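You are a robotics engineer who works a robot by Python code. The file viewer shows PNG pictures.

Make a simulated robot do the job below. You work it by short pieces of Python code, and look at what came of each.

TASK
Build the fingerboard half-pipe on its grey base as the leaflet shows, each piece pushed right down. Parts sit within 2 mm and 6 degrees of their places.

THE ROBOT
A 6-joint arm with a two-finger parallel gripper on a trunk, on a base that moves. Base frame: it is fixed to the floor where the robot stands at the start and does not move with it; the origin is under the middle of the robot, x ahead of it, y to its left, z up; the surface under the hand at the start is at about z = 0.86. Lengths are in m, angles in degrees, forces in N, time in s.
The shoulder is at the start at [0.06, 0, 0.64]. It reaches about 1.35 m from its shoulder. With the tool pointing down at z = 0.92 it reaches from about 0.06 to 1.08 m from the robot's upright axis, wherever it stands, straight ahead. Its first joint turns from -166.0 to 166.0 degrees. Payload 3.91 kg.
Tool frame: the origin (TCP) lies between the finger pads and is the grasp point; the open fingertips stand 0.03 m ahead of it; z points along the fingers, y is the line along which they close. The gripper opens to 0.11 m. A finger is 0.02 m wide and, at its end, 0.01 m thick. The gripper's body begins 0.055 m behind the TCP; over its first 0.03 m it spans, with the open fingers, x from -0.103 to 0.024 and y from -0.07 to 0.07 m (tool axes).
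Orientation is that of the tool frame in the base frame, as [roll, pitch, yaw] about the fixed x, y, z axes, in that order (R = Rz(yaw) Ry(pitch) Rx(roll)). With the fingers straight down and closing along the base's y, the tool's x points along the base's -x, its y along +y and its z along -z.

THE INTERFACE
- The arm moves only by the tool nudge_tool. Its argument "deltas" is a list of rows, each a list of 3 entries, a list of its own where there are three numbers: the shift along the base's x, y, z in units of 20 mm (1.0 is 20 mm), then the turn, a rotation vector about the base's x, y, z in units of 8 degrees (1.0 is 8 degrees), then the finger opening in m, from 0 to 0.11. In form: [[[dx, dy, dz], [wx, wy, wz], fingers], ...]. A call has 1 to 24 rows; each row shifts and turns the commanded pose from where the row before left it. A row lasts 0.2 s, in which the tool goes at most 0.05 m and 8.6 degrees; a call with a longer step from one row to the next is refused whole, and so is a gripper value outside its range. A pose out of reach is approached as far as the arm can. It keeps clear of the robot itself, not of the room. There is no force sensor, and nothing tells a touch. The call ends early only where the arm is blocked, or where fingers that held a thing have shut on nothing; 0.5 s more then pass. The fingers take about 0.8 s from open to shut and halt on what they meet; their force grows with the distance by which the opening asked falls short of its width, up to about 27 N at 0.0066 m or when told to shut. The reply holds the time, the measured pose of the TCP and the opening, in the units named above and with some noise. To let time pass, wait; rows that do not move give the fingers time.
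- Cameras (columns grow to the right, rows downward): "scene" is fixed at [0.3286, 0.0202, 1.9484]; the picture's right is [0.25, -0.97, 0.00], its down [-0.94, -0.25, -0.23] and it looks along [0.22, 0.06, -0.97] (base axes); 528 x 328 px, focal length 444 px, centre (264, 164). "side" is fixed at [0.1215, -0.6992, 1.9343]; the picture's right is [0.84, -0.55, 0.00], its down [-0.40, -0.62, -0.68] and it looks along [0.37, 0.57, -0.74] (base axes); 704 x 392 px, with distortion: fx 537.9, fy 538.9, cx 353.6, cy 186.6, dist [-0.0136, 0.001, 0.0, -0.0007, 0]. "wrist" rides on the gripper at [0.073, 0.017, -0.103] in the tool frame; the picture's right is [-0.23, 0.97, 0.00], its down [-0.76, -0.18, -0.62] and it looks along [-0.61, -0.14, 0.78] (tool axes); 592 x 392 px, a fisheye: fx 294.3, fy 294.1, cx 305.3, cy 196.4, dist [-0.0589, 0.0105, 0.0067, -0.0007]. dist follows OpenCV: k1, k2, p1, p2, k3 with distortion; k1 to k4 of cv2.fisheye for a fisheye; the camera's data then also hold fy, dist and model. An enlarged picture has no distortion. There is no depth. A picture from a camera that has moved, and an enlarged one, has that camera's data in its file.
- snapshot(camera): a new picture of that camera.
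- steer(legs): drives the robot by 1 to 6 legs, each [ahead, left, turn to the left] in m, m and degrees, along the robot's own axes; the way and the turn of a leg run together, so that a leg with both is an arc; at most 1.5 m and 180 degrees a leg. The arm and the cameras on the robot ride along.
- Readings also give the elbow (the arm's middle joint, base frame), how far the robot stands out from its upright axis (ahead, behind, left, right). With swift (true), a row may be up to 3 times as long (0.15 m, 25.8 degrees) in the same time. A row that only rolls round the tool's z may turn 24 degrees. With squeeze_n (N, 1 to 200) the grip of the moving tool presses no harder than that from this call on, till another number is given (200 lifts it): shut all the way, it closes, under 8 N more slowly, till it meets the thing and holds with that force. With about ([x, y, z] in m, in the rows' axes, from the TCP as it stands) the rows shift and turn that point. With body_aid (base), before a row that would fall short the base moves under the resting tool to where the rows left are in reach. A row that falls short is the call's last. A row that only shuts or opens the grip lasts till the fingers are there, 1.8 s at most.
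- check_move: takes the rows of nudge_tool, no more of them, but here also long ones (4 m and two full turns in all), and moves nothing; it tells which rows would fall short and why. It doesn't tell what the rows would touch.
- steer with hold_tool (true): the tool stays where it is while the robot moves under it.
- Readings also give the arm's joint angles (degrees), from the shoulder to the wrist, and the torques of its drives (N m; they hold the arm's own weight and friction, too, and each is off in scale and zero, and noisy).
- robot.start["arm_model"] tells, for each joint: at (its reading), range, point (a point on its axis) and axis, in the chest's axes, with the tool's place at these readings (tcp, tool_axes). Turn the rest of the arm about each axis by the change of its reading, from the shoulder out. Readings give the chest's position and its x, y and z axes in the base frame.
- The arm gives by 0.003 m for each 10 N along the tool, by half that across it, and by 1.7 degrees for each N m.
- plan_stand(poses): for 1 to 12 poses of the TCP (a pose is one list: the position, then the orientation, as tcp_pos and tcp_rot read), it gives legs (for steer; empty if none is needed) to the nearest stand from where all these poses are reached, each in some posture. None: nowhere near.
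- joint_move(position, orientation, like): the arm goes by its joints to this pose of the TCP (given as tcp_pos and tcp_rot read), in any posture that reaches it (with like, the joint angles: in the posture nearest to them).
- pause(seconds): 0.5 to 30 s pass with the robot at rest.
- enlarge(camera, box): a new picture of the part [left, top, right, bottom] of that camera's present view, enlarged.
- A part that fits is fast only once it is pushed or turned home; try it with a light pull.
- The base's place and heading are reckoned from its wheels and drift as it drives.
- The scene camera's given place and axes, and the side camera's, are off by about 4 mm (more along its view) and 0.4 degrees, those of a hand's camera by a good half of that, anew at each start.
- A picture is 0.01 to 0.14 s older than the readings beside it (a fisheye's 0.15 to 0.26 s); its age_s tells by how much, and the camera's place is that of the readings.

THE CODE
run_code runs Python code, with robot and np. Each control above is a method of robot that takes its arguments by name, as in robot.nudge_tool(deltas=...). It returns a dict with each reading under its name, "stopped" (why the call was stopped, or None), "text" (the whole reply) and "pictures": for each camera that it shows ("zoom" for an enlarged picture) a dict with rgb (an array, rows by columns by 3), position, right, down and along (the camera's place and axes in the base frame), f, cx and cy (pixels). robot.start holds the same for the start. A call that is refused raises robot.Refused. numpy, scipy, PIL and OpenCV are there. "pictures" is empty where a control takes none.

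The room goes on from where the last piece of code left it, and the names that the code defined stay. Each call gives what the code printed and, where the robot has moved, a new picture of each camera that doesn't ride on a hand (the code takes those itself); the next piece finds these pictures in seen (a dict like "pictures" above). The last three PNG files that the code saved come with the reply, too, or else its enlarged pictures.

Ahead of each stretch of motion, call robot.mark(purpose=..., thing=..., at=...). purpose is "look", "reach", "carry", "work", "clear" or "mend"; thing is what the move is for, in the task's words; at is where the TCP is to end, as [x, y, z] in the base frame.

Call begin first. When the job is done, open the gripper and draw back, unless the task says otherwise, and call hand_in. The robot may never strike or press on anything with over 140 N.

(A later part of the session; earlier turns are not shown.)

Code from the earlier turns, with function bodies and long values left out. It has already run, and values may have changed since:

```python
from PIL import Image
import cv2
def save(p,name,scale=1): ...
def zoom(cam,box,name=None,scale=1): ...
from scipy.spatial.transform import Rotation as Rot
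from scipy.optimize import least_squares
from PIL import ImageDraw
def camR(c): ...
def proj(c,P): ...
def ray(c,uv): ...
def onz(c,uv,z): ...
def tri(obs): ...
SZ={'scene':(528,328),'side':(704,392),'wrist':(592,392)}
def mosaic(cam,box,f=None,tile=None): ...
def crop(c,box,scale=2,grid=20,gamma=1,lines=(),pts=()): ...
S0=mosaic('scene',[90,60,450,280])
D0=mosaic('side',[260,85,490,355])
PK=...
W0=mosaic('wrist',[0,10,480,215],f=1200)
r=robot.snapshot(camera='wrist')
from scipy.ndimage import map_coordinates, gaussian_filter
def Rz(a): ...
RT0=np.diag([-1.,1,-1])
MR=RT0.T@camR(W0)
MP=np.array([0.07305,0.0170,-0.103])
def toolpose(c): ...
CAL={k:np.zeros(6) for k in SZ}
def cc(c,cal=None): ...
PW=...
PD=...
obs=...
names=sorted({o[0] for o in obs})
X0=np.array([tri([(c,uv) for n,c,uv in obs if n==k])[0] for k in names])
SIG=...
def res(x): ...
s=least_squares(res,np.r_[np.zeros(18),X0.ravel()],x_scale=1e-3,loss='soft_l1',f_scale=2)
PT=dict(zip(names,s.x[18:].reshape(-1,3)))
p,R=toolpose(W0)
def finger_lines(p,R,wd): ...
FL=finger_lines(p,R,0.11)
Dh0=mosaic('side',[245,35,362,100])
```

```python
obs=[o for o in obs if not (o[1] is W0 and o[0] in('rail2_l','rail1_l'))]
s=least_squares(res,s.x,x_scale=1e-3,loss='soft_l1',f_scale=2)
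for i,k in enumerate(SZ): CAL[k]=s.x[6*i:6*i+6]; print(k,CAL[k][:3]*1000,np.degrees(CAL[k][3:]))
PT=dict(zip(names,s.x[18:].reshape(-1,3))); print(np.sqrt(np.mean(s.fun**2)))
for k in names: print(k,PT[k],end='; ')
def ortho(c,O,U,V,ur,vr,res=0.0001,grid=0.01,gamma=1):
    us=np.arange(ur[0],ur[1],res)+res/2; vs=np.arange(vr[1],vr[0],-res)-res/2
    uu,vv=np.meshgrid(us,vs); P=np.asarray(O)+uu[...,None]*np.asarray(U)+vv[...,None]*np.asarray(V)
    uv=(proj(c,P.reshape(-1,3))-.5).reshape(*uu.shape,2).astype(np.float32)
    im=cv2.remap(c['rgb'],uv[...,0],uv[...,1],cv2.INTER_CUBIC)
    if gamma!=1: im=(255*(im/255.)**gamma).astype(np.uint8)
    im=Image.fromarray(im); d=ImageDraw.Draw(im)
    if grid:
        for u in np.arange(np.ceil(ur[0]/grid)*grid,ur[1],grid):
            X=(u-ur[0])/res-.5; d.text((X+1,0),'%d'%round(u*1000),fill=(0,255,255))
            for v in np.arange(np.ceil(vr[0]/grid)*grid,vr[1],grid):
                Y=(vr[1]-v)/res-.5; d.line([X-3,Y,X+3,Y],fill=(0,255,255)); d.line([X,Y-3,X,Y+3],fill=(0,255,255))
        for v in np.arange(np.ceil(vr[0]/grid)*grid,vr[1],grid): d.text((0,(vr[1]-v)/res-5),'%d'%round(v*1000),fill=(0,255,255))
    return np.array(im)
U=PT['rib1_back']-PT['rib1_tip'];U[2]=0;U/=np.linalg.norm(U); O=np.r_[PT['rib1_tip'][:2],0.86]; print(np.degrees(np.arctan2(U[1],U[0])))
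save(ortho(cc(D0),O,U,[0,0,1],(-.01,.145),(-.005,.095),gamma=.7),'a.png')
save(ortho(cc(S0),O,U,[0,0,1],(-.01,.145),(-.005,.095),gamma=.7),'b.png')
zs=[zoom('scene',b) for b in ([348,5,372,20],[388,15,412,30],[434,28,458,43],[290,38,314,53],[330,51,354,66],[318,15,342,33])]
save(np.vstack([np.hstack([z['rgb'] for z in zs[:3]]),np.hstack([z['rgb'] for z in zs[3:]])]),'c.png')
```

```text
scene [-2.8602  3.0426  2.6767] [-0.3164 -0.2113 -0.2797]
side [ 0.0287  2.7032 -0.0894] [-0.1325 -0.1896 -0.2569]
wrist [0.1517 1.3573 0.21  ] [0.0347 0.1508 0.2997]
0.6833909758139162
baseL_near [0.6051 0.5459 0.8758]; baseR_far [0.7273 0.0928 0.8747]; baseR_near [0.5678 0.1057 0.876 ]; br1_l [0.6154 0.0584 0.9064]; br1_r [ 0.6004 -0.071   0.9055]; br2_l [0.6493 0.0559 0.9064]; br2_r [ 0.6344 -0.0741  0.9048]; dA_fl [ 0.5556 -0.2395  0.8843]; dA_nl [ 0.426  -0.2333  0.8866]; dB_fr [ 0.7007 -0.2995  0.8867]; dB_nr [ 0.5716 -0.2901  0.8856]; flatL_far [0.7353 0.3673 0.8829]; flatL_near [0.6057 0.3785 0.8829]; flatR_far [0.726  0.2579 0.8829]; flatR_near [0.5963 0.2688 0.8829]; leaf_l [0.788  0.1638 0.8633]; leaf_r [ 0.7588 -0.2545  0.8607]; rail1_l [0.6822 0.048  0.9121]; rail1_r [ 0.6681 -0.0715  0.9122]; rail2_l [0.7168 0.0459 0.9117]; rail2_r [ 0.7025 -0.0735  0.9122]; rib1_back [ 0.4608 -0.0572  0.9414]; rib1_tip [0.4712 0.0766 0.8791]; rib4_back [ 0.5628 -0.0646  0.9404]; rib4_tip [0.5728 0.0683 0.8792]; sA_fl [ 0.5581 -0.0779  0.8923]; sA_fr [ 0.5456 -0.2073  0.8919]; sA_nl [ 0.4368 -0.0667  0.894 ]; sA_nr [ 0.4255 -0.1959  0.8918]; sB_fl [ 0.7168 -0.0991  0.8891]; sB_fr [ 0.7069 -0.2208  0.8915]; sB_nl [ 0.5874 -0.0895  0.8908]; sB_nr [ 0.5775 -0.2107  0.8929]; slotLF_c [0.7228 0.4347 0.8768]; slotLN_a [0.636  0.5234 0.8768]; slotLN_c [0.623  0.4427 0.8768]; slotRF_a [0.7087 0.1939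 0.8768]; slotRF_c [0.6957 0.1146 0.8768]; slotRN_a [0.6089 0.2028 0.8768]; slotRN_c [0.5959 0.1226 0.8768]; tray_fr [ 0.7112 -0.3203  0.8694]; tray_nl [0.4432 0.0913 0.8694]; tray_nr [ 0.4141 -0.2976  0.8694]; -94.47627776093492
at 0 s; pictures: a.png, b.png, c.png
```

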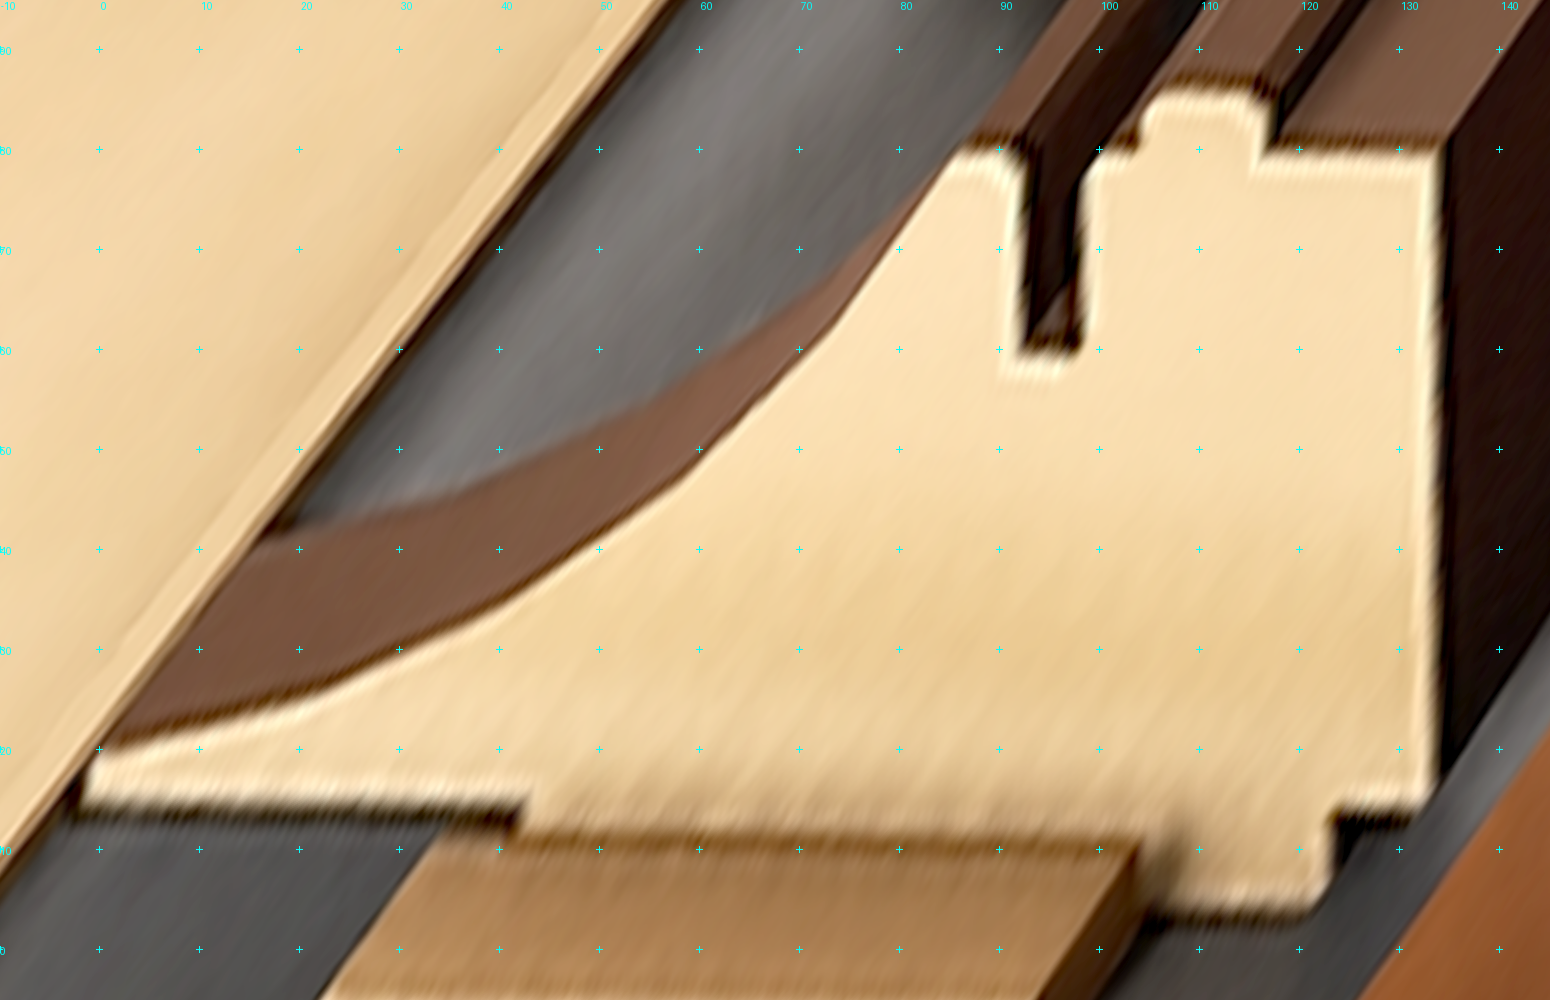

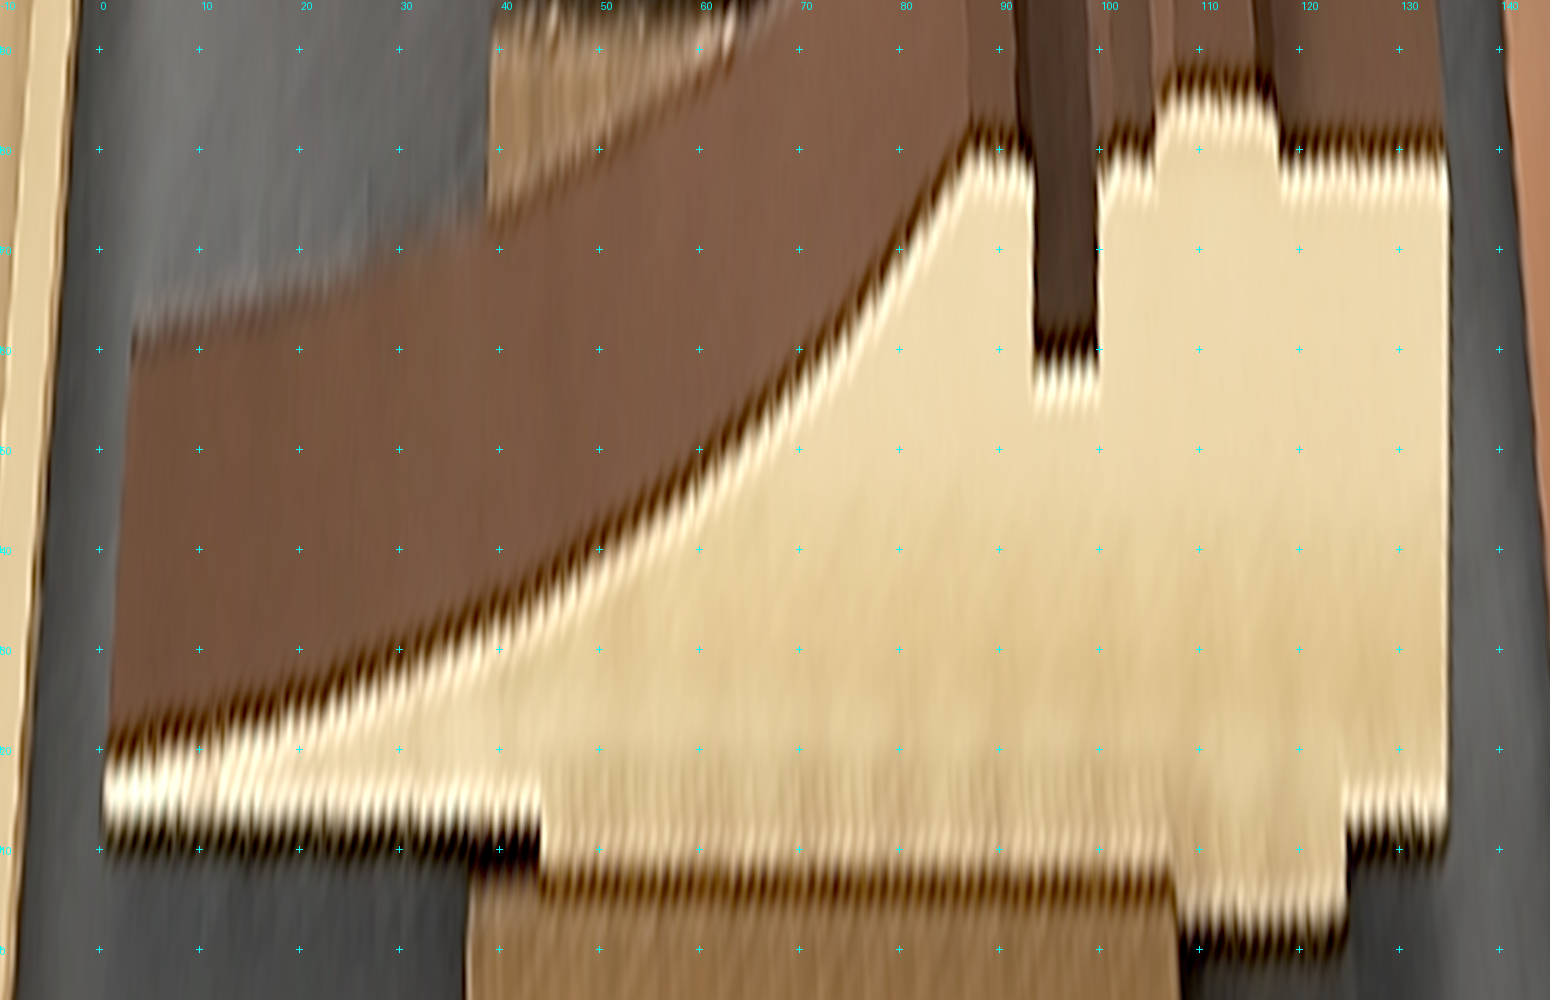

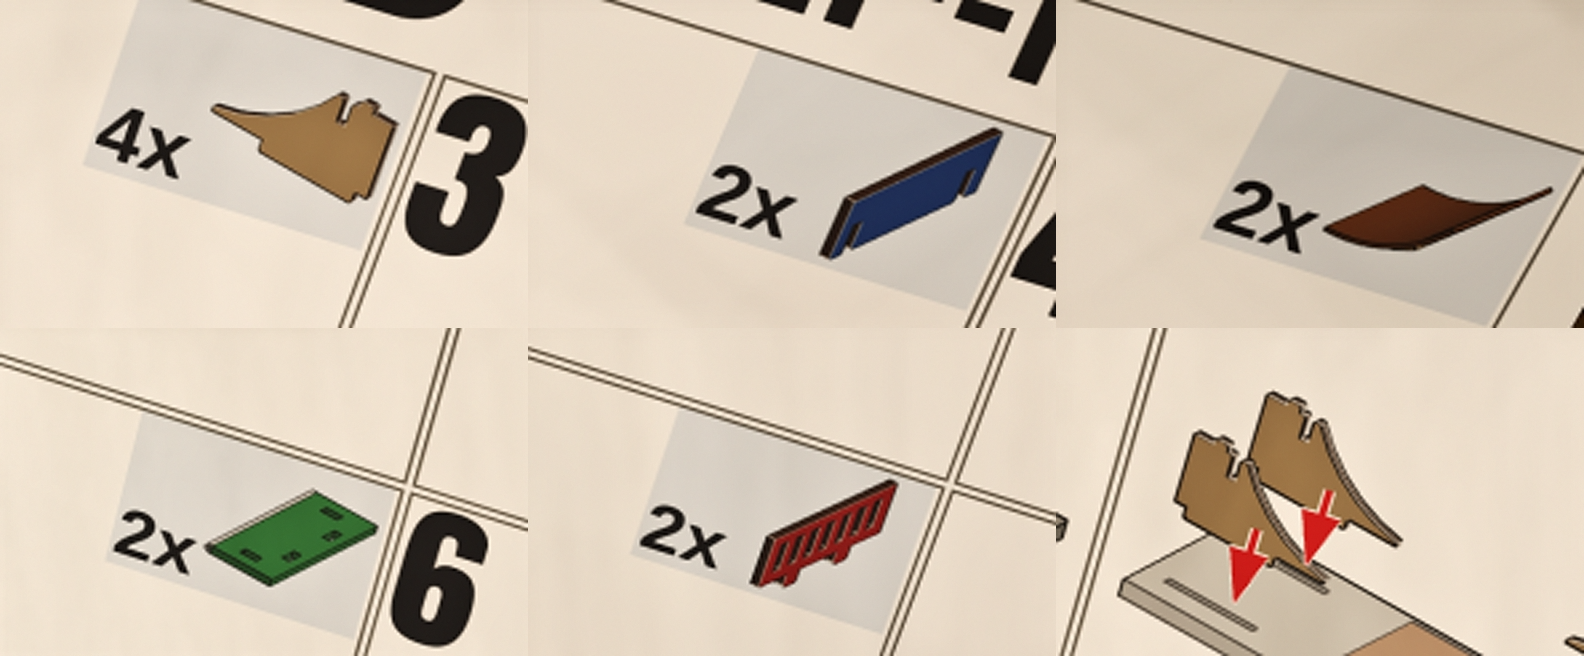

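```python
def prism(poly,t,holes=(),ax='xz',sharp=25):
    # poly in mm; extruded +-t/2 along third axis. returns segs, solid description
    def P(a,b,c): return np.array([a,c,b] if ax=='xz' else [a,b,c])/1000.
    segs=[];quads=[]
    for pl in [poly]+list(holes):
        pl=np.array(pl,float);n=len(pl)
        for i in range(n):
            a,b,c=pl[i-1],pl[i],pl[(i+1)%n]
            for s_ in(-t/2,t/2): segs.append([P(*b,s_),P(*c,s_)])
            d1=(b-a)/np.linalg.norm(b-a);d2=(c-b)/np.linalg.norm(c-b)
            if np.degrees(np.arccos(np.clip(d1@d2,-1,1)))>sharp: segs.append([P(*b,-t/2),P(*b,t/2)])
            quads.append([P(*b,-t/2),P(*c,-t/2)-P(*b,-t/2),P(*b,t/2)-P(*b,-t/2)])
    return dict(segs=np.array(segs),quads=np.array(quads),caps=[([np.array(q,float)/1000 for q in [poly]+list(holes)],(0,2,1) if ax=='xz' else (0,1,2),s_/1000) for s_ in(-t/2,t/2)])
def shift(m,d):
    d=np.array(d)/1000.; q=m['quads'].copy(); q[:,0]+=d
    return dict(segs=m['segs']+d,quads=q,caps=[([p+d[list(ix[:2])] for p in pls],ix,h+d[ix[2]]) for pls,ix,h in m['caps']])
def join(*ms): return dict(segs=np.concatenate([m['segs'] for m in ms]),quads=np.concatenate([m['quads'] for m in ms]),caps=sum([m['caps'] for m in ms],[]))
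def rect(x,y,a,b): return [(x-a/2,y-b/2),(x+a/2,y-b/2),(x+a/2,y+b/2),(x-a/2,y+b/2)]
def inpoly(pls,X):
    ins=np.zeros(len(X),bool)
    for p in pls:
        a=p;b=np.roll(p,-1,0); y=X[:,1:2];x=X[:,0:1]
        with np.errstate(all='ignore'): c=((a[:,1]>y)!=(b[:,1]>y))&(x<(b[:,0]-a[:,0])*(y-a[:,1])/(b[:,1]-a[:,1])+a[:,0])
        ins^=(c.sum(1)%2==1)
    return ins
def hidden(m,pose,P,C,eps=0.0002):
    p,R=pose; P=(P-p)@R; C=(C-p)@R; D=C-P; L=np.linalg.norm(D,axis=1); D=D/L[:,None]; h=np.zeros(len(P),bool)
    with np.errstate(all='ignore'):
        for o,a,b in m['quads']:
            n=np.cross(a,b); t=((o-P)@n)/(D@n); X=P+t[:,None]*D-o; u=X@a/(a@a);v=X@b/(b@b)
            h|=(t>eps)&(t<L)&(u>=0)&(u<=1)&(v>=0)&(v<=1)
        for pls,ix,z in m['caps']:
            t=(z-P[:,ix[2]])/D[:,ix[2]]; X=P+t[:,None]*D
            h|=(t>eps)&(t<L)&inpoly(pls,X[:,list(ix[:2])])
    return h
DIM={'base':dict(su=160.5,sl=80.6,sw=6.6,sv=50,fl=110,fw=130,fh=6,bl=442,bw=160),
'rib':dict(t=6,tip=-84,th=5.5,ct=2.5,H=66,n=12.6,nw=6.5,tb=27.5,tw=12,back=50,tl=80,td=10,tt=6),
'brace':dict(t=6,L=130,H=40,nw=6.6,nd=20,s=50),
'rail':dict(t=6,L=120,H=40,s=25,tw=14,td=6,w0=8,w1=32,ww=7,wp=15),
'deck':dict(t=6,L=130,f=-25,b=25,hl=12.6,hw=6.6,s=50,ru=16,rs=25,rl=14.6,rw=6.6),
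'sheet':dict(R=121,t=3,W=130,a=30)}
def model(kind,d=None):
    d=type('D',(),d or DIM[kind])
    if kind=='base':  # x along the length, z=0 on top
        m=shift(prism(rect(0,0,d.bl,d.bw),16,[rect(a*d.su,b*d.sv,d.sl,d.sw) for a in(-1,1) for b in(-1,1)],'xy'),[0,0,-8])
        m['segs']=m['segs'][(m['segs'][:,:,2]>-1e-4).all(1)]
        f=shift(prism(rect(0,0,d.fl,d.fw),d.fh,(),'xy'),[0,0,d.fh/2]); f['segs']=f['segs'][(f['segs'][:,:,2]>1e-3).all(1)]
        return join(m,f)
    if kind=='rib':   # x outward, origin mid tab at the shoulder
        mid=[(-62.5,11.3),(-43,20.5),(-25,33),(-9.5,48)]
        return prism([(d.tip,0),(-d.tl/2,0),(-d.tl/2,-d.td+1.5),(-d.tl/2+1.5,-d.td),(d.tl/2-1.5,-d.td),(d.tl/2,-d.td+1.5),(d.tl/2,0),(d.back,0),(d.back,d.H),(d.tb+d.tw/2,d.H),(d.tb+d.tw/2,d.H+d.tt-1.5),(d.tb+d.tw/2-1.5,d.H+d.tt),(d.tb-d.tw/2+1.5,d.H+d.tt),(d.tb-d.tw/2,d.H+d.tt-1.5),(d.tb-d.tw/2,d.H),(d.n+d.nw/2+1.5,d.H),(d.n+d.nw/2,d.H-1.5),(d.n+d.nw/2,d.H-20),(d.n-d.nw/2,d.H-20),(d.n-d.nw/2,d.H-1.5),(d.n-d.nw/2-1.5,d.H),(d.ct,d.H)]+mid[::-1]+[(d.tip,d.th)],d.t)
    if kind=='brace': # origin top middle
        p=[(-d.L/2,0),(-d.L/2,-d.H)]
        for s_ in(-d.s,d.s): p+=[(s_-d.nw/2,-d.H),(s_-d.nw/2,-d.nd),(s_+d.nw/2,-d.nd),(s_+d.nw/2,-d.H)]
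        return prism(p+[(d.L/2,-d.H),(d.L/2,0)],d.t)
    if kind=='rail':  # origin at the shoulder, middle
        p=[(-d.L/2,d.H),(-d.L/2,0)]
        for s_ in(-d.s,d.s): p+=[(s_-d.tw/2,0),(s_-d.tw/2,-d.td),(s_+d.tw/2,-d.td),(s_+d.tw/2,0)]
        return prism(p+[(d.L/2,0),(d.L/2,d.H)],d.t,[rect(i*d.wp,(d.w0+d.w1)/2,d.ww,d.w1-d.w0) for i in range(-3,4)])
    if kind=='deck':  # x outward (away from coping), origin on top between rib holes
        return shift(prism(rect((d.f+d.b)/2,0,d.b-d.f,d.L),d.t,[rect(0,s_*d.s,d.hl,d.hw) for s_ in(-1,1)]+[rect(d.ru,s_*d.rs,d.rw,d.rl) for s_ in(-1,1)],'xy'),[0,0,-d.t/2])
    if kind=='sheet': # origin at the middle of the top surface, x along the chord
        a=np.radians(np.linspace(-d.a,d.a,13))
        return prism([(d.R*np.sin(q),d.R-d.R*np.cos(q)) for q in a]+[((d.R+d.t)*np.sin(q),d.R-(d.R+d.t)*np.cos(q)) for q in a[::-1]],d.W)
def handmodel(w):
    w=w*1000; ms=[shift(prism(rect(0,0,52,118),60,(),'xy'),[0,0,-82]),shift(prism(rect(-95,0,80,56),100,(),'xy'),[0,0,-120]),shift(prism(rect(0,0,80,80),150,(),'xy'),[0,0,-190])]
    for s_ in(-1,1): ms+=[shift(prism(rect(0,s_*(w/2+7),25,15),36,(),'xy'),[0,0,14]),shift(prism(rect(0,s_*(w/2+9.5),30,20),70,(),'xy'),[0,0,-23])]
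    return join(*ms)
OBJ={}
def pz(p,yaw): return (np.array(p,float),Rz(yaw))
OBJ['base']=['base',pz([0.6658,0.3181,0.8768],85.1)]
ex=Rz(-4.45)[:,0];ey=Rz(-4.45)[:,1]
for i in range(4): OBJ['rib%d'%(i+1)]=['rib',pz(np.r_[PT['rib1_tip'][:2],0.8745]+ex*(0.003+0.034*i)-ey*0.084,-94.45)]
for i in (1,2):
    OBJ['brace%d'%i]=['brace',pz((PT['br%d_l'%i]+PT['br%d_r'%i])/2,-94.45)]
    OBJ['rail%d'%i]=['rail',pz((PT['rail%d_l'%i]+PT['rail%d_r'%i])/2-[0,0,.04],-94.45)]
def T2(a,b): return tri([(cc(S0),np.array(a)/0.8),(cc(D0),np.array(b)/0.9)])[0]
a=T2((1508.5,724),(794.5,1214));b=T2((1458,919),(580,1326)); OBJ['deckA']=['deck',pz((a+b)/2,np.degrees(np.arctan2(*(a-b)[1::-1]))+90)]; print(a,b,T2((1465,762),(720,1209)),T2((1439.5,858.5),(614,1265)))
a=T2((1581,450),(1092,1060));b=T2((1529.5,632),(892,1159)); OBJ['deckB']=['deck',pz((a+b)/2,np.degrees(np.arctan2(*(a-b)[1::-1]))-90)]
OBJ['sheetA']=['sheet',pz(np.mean([PT['sA_'+k] for k in('fl','fr','nl','nr')],0)-[0,0,.016],-5.2)]
OBJ['sheetB']=['sheet',pz(np.mean([PT['sB_'+k] for k in('fl','fr','nl','nr')],0)-[0,0,.016],-94.5)]
def occl(view,objs):
    oc=[(model(k),po) for k,po in objs.values()]
    if 'hand' in view: oc.append((handmodel(view['hand'][2]),view['hand'][:2]))
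    return oc
def samples(view,name,objs=None,step=4):
    objs=objs or OBJ; c=cc(view); kind,(p,R)=objs[name]; sg=model(kind)['segs']@R.T+p
    I=[];T=[]
    for i,(a,b) in enumerate(sg):
        if min((a-c['position'])@c['along'],(b-c['position'])@c['along'])<0.01: L=np.linalg.norm(a-b)*c['f']/0.25
        else: uv=proj(c,[a,b]); L=min(np.linalg.norm(uv[1]-uv[0]),4000)
        if L<7: continue
        n=int(np.clip((L-6)/step,1,80)); m=3/L; T+=list(m+(1-2*m)*(np.arange(n)+.5)/n); I+=[i]*n
    I=np.array(I,int);T=np.array(T); P=sg[I,0]+T[:,None]*(sg[I,1]-sg[I,0]); uv=proj(c,P); h,w=c['rgb'].shape[:2]
    ok=((P-c['position'])@c['along']>0.02)&(uv[:,0]>8)&(uv[:,1]>8)&(uv[:,0]<w-8)&(uv[:,1]<h-8)
    I,T,P,uv=I[ok],T[ok],P[ok],uv[ok]; ok=np.ones(len(I),bool)
    if len(I):
        for m,po in occl(view,objs): ok&=~hidden(m,po,P,c['position'])
    I,T,P,uv=I[ok],T[ok],P[ok],uv[ok]
    if not len(I): return I,T,uv,uv
    d=sg[I,1]-sg[I,0]; tg=proj(c,P+1e-4*d/np.linalg.norm(d,axis=1)[:,None])-uv; tg/=np.linalg.norm(tg,axis=1)[:,None]
    return I,T,uv,tg
def badmask(view):
    if 'bad' not in view:
        a=view['rgb'].astype(int); teal=(a[...,1]-a[...,0]>35)&(a[...,2]-a[...,0]>30)&(abs(a[...,1]-a[...,2])<35)
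        m=cv2.morphologyEx(teal.astype(np.uint8),cv2.MORPH_OPEN,np.ones((5,5),np.uint8))
        if view['cam']!='wrist': m=cv2.morphologyEx(m,cv2.MORPH_CLOSE,np.ones((121,121),np.uint8))
        m=cv2.dilate(m,np.ones((31,31),np.uint8)); blk=cv2.morphologyEx((a.sum(2)==0).astype(np.uint8),cv2.MORPH_OPEN,np.ones((25,25),np.uint8))
        view['bad']=(m|cv2.dilate(blk,np.ones((15,15),np.uint8)))>0
    return view['bad']
def edges(view,name,rng=5,objs=None,thr=7):
    I,T,uv,tg=samples(view,name,objs)
    if not len(I): return dict(view=view,name=name,I=I,T=T,uv=uv,n=uv)
    n=np.c_[-tg[:,1],tg[:,0]]
    ss=np.arange(-rng-2,rng+2.01,.5); X=uv[:,None,None,:]+ss[None,:,None,None]*n[:,None,None,:]+np.arange(-2,3)[None,None,:,None]*tg[:,None,None,:]-.5
    X=X.reshape(len(I),-1,2).astype(np.float32)
    pr=cv2.remap(view['rgb'],X[...,0],X[...,1],cv2.INTER_LINEAR).astype(float).reshape(len(I),len(ss),5,3).mean(2)
    g=np.linalg.norm(gaussian_filter(pr,(0,1.3,0),order=(0,1,0),mode='nearest'),axis=2)*2
    pk=np.zeros_like(g); pk[:,1:-1]=np.where((g[:,1:-1]>=g[:,2:])&(g[:,1:-1]>g[:,:-2]),g[:,1:-1],0)
    sc=pk*np.exp(-.5*(ss/(rng*.8))**2)*(abs(ss)<=rng); k=np.clip(sc.argmax(1),1,len(ss)-2); j=np.arange(len(I))
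    off=ss[k]+.25*(g[j,k-1]-g[j,k+1])/np.minimum(g[j,k-1]-2*g[j,k]+g[j,k+1],-1e-6)
    ok=(pk[j,k]>thr)&(g[j,k]>0.45*g.max(1))&~badmask(view)[uv[:,1].astype(int),uv[:,0].astype(int)]
    return dict(view=view,name=name,I=I[ok],T=T[ok],uv=(uv+off[:,None]*n)[ok],n=n[ok])
def eres(e,sg,pose,c):
    if not len(e['I']): return np.zeros(0)
    P=sg[e['I'],0]+e['T'][:,None]*(sg[e['I'],1]-sg[e['I'],0]); return ((proj(c,P@pose[1].T+pose[0])-e['uv'])*e['n']).sum(1)
def dpose(po,x): return (po[0]+x[:3]/1000,Rot.from_rotvec(np.radians(x[3:6])).as_matrix()@po[1])
def show(po): return '%s rpy %s'%(np.round(po[0]*1000,2),np.round(Rot.from_matrix(po[1]).as_euler('xyz',degrees=True),2))
def fit(name,views,rngs=(6,3,2),sig=(3,3,3,1,1,3),dims=(),objs=None,quiet=False):
    objs=objs or OBJ; kind,p0=objs[name]; x=np.zeros(6+len(dims)); d0=dict(DIM[kind]); sig=np.r_[sig,[2.]*len(dims)]
    for rg in rngs:
        E=[edges(v,name,rg*(v.get('k',1)),objs) for v in views]; cs=[cc(v) for v in views]; sg0=model(kind)['segs']
        def f(x):
            sg=model(kind,{**d0,**{k:d0[k]+x[6+i] for i,k in enumerate(dims)}})['segs'] if dims else sg0
            return [eres(e,sg,dpose(p0,x),c) for e,c in zip(E,cs)]
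        fs=max(.5,rg/4)
        def g(x):
            r=np.concatenate(f(x)); return np.r_[np.sign(r)*fs*np.sqrt(np.log1p((r/fs)**2)),x/sig]
        s=least_squares(g,x,diff_step=None,x_scale=1.); x=s.x
        objs[name]=[kind,dpose(p0,x)]
        for i,k in enumerate(dims): DIM[kind][k]=d0[k]+x[6+i]
    if not quiet:
        print(name,show(objs[name][1]),'d',np.round(x[:6],2),'sd',np.round(np.sqrt(np.diag(np.linalg.inv(s.jac.T@s.jac)))[:6],2),[(len(r),round(float(np.median(abs(r))),2)) for r in f(x) if len(r)])
        if dims: print({k:round(DIM[kind][k],2) for k in dims})
    return objs[name][1]
def overlay(view,names,scale=2,objs=None,pad=25,gamma=.75,box=None,maxw=1500):
    U=[samples(view,n,objs,step=3)[2] for n in names]; A=np.concatenate(U)
    l,t=A.min(0)-pad; r_,b=A.max(0)+pad
    if box is not None: l,t,r_,b=box
    l,t=int(max(l,0)),int(max(t,0)); scale=min(scale,maxw/(r_-l),maxw/(b-t))
    im=crop(view,[l,t,r_,b],scale,0,gamma)
    for u,col in zip(U,[(0,255,0),(255,0,255),(0,255,255),(255,255,0)]*5):
        for q in ((u-[l,t])*scale).astype(int):
            if 0<=q[1]<im.shape[0] and 0<=q[0]<im.shape[1]: im[max(q[1]-1,0):q[1]+1,max(q[0]-1,0):q[0]+1]=col
    return im
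for v in (S0,D0,W0): v['hand']=(*toolpose(W0),0.11)
fit('base',[S0,D0,W0],dims=list(DIM['base']))
fit('rib1',[S0,D0,W0],dims=['t','tip','th','ct','H','n','nw','tb','tw','back','tl','td','tt'])
for n in('rib2','rib3','rib4'): fit(n,[S0,D0,W0])
fit('brace1',[S0,D0,W0],dims=['t','L','H','nw','nd','s']);fit('brace2',[S0,D0,W0])
fit('rail1',[S0,D0,W0],dims=['t','L','w0','w1','ww','wp']);fit('rail2',[S0,D0,W0])
fit('deckA',[S0,D0],rngs=(8,5,3,2),dims=list(DIM['deck']));fit('deckB',[S0,D0])
fit('sheetB',[S0,D0],dims=list(DIM['sheet']));fit('sheetA',[S0,D0])
save(overlay(S0,[n for n in OBJ if n!='base'],maxw=1800),'a.png');save(overlay(D0,[n for n in OBJ if n!='base'],maxw=1800),'b.png')
```

```text
[ 0.5392 -0.2645  0.8858] [ 0.4391 -0.2588  0.886 ] [ 0.5148 -0.247   0.887 ] [ 0.4652 -0.2443  0.8862]
base [666.01 318.39 876.78] rpy [ 0.13 -0.13 85.22] d [ 0.21  0.29 -0.02  0.15  0.12  0.12] sd [0.02 0.02 0.05 0.01 0.05 0.01] [(588, 0.46), (741, 0.22), (862, 0.17)]
{'su': np.float64(160.48), 'sl': np.float64(80.8), 'sw': np.float64(6.7), 'sv': np.float64(49.83), 'fl': np.float64(109.81), 'fw': np.float64(131.81), 'fh': np.float64(6.16), 'bl': np.float64(440.7), 'bw': np.float64(159.75)}
rib1 [467.65  -9.48 875.19] rpy [ -0.08  -0.31 -94.25] d [-0.07 -2.15  0.69 -0.3   0.11  0.2 ] sd [0.04 0.36 0.27 0.18 0.03 0.02] [(227, 0.48), (160, 1.52), (599, 0.27)]
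{'t': np.float64(6.03), 'tip': np.float64(-86.39), 'th': np.float64(4.24), 'ct': np.float64(1.97), 'H': np.float64(65.54), 'n': np.float64(11.09), 'nw': np.float64(5.94), 'tb': np.float64(25.79), 'tw': np.float64(11.92), 'back': np.float64(48.83), 'tl': np.float64(79.72), 'td': np.float64(6.55), 'tt': np.float64(5.86)}
rib2 [501.97  -9.88 873.79] rpy [  0.2    0.33 -94.24] d [ 0.36  0.1  -0.71  0.31 -0.22  0.21] sd [0.03 0.12 0.07 0.11 0.04 0.02] [(194, 0.59), (143, 0.33), (497, 0.73)]
rib3 [535.85 -12.69 873.64] rpy [  0.     0.19 -94.38] d [ 0.33 -0.08 -0.86  0.19 -0.02  0.07] sd [0.02 0.12 0.07 0.12 0.03 0.02] [(189, 0.77), (152, 0.19), (475, 0.22)]
rib4 [569.73 -15.7  873.51] rpy [ -0.09  -0.04 -94.56] d [ 0.32 -0.45 -0.99 -0.03  0.1  -0.11] sd [0.04 0.14 0.08 0.13 0.05 0.03] [(183, 0.76), (162, 0.4), (398, 0.25)]
brace1 [608.25  -6.18 906.1 ] rpy [  0.19   0.29 -94.39] d [ 0.35  0.11  0.17  0.27 -0.21  0.06] sd [0.08 0.09 0.21 0.13 0.15 0.04] [(199, 0.38), (192, 0.07), (258, 1.58)]
{'t': np.float64(6.07), 'L': np.float64(130.39), 'H': np.float64(38.75), 'nw': np.float64(6.79), 'nd': np.float64(20.21), 's': np.float64(50.14)}
brace2 [642.19  -8.82 906.31] rpy [  0.18   0.2  -94.36] d [ 0.32  0.25  0.74  0.19 -0.19  0.09] sd [0.05 0.08 0.14 0.13 0.12 0.03] [(189, 0.62), (179, 0.1), (254, 1.24)]
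rail1 [676.39 -11.53 873.33] rpy [  0.63   0.26 -94.4 ] d [ 1.26  0.2   1.19  0.21 -0.65  0.05] sd [0.05 0.06 0.1  0.11 0.1  0.03] [(274, 0.77), (284, 0.18), (438, 0.31)]
{'t': np.float64(4.79), 'L': np.float64(120.48), 'w0': np.float64(0.2), 'w1': np.float64(32.79), 'ww': np.float64(6.75), 'wp': np.float64(15.34)}
rail2 [710.5  -14.2  873.62] rpy [  1.19   0.31 -94.43] d [ 0.82 -0.39  1.64  0.22 -1.21  0.02] sd [0.04 0.06 0.08 0.11 0.09 0.04] [(293, 0.61), (329, 0.35), (430, 0.39)]
deckA [ 489.27 -261.7   884.96] rpy [ 0.15 -1.83 86.71] d [ 0.11 -0.03 -0.92  1.84  0.05 -0.01] sd [0.03 0.08 0.06 0.1  0.07 0.02] [(582, 0.17), (606, 0.2)]
{'t': np.float64(0.01), 'L': np.float64(130.2), 'f': np.float64(-25.15), 'b': np.float64(25.29), 'hl': np.float64(12.8), 'hw': np.float64(7.1), 's': np.float64(50.12), 'ru': np.float64(15.84), 'rs': np.float64(25.11), 'rl': np.float64(14.95), 'rw': np.float64(5.86)}
deckB [ 637.91 -270.19  884.47] rpy [  0.01  -1.87 -94.39] d [ 0.37 -0.4  -1.55 -1.87  0.14  0.09] sd [0.04 0.02 0.05 0.11 0.06 0.03] [(487, 0.28), (562, 0.27)]
sheetB [ 647.18 -155.61  875.37] rpy [ -0.02  -1.25 -94.52] d [ 0.04 -0.58  0.31 -1.25  0.12 -0.02] sd [0.08 0.03 0.23 0.05 0.07 0.03] [(508, 0.19), (480, 0.1)]
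{'R': np.float64(123.55), 't': np.float64(0.0), 'W': np.float64(130.48), 'a': np.float64(29.65)}
sheetA [ 490.69 -137.2   876.22] rpy [ 0.24 -1.75 -5.27] d [-0.82 -0.24 -0.28  0.08 -1.77 -0.06] sd [0.04 0.03 0.11 0.08 0.08 0.03] [(502, 0.18), (481, 0.25)]
at 0 s; pictures: a.png, b.png
```

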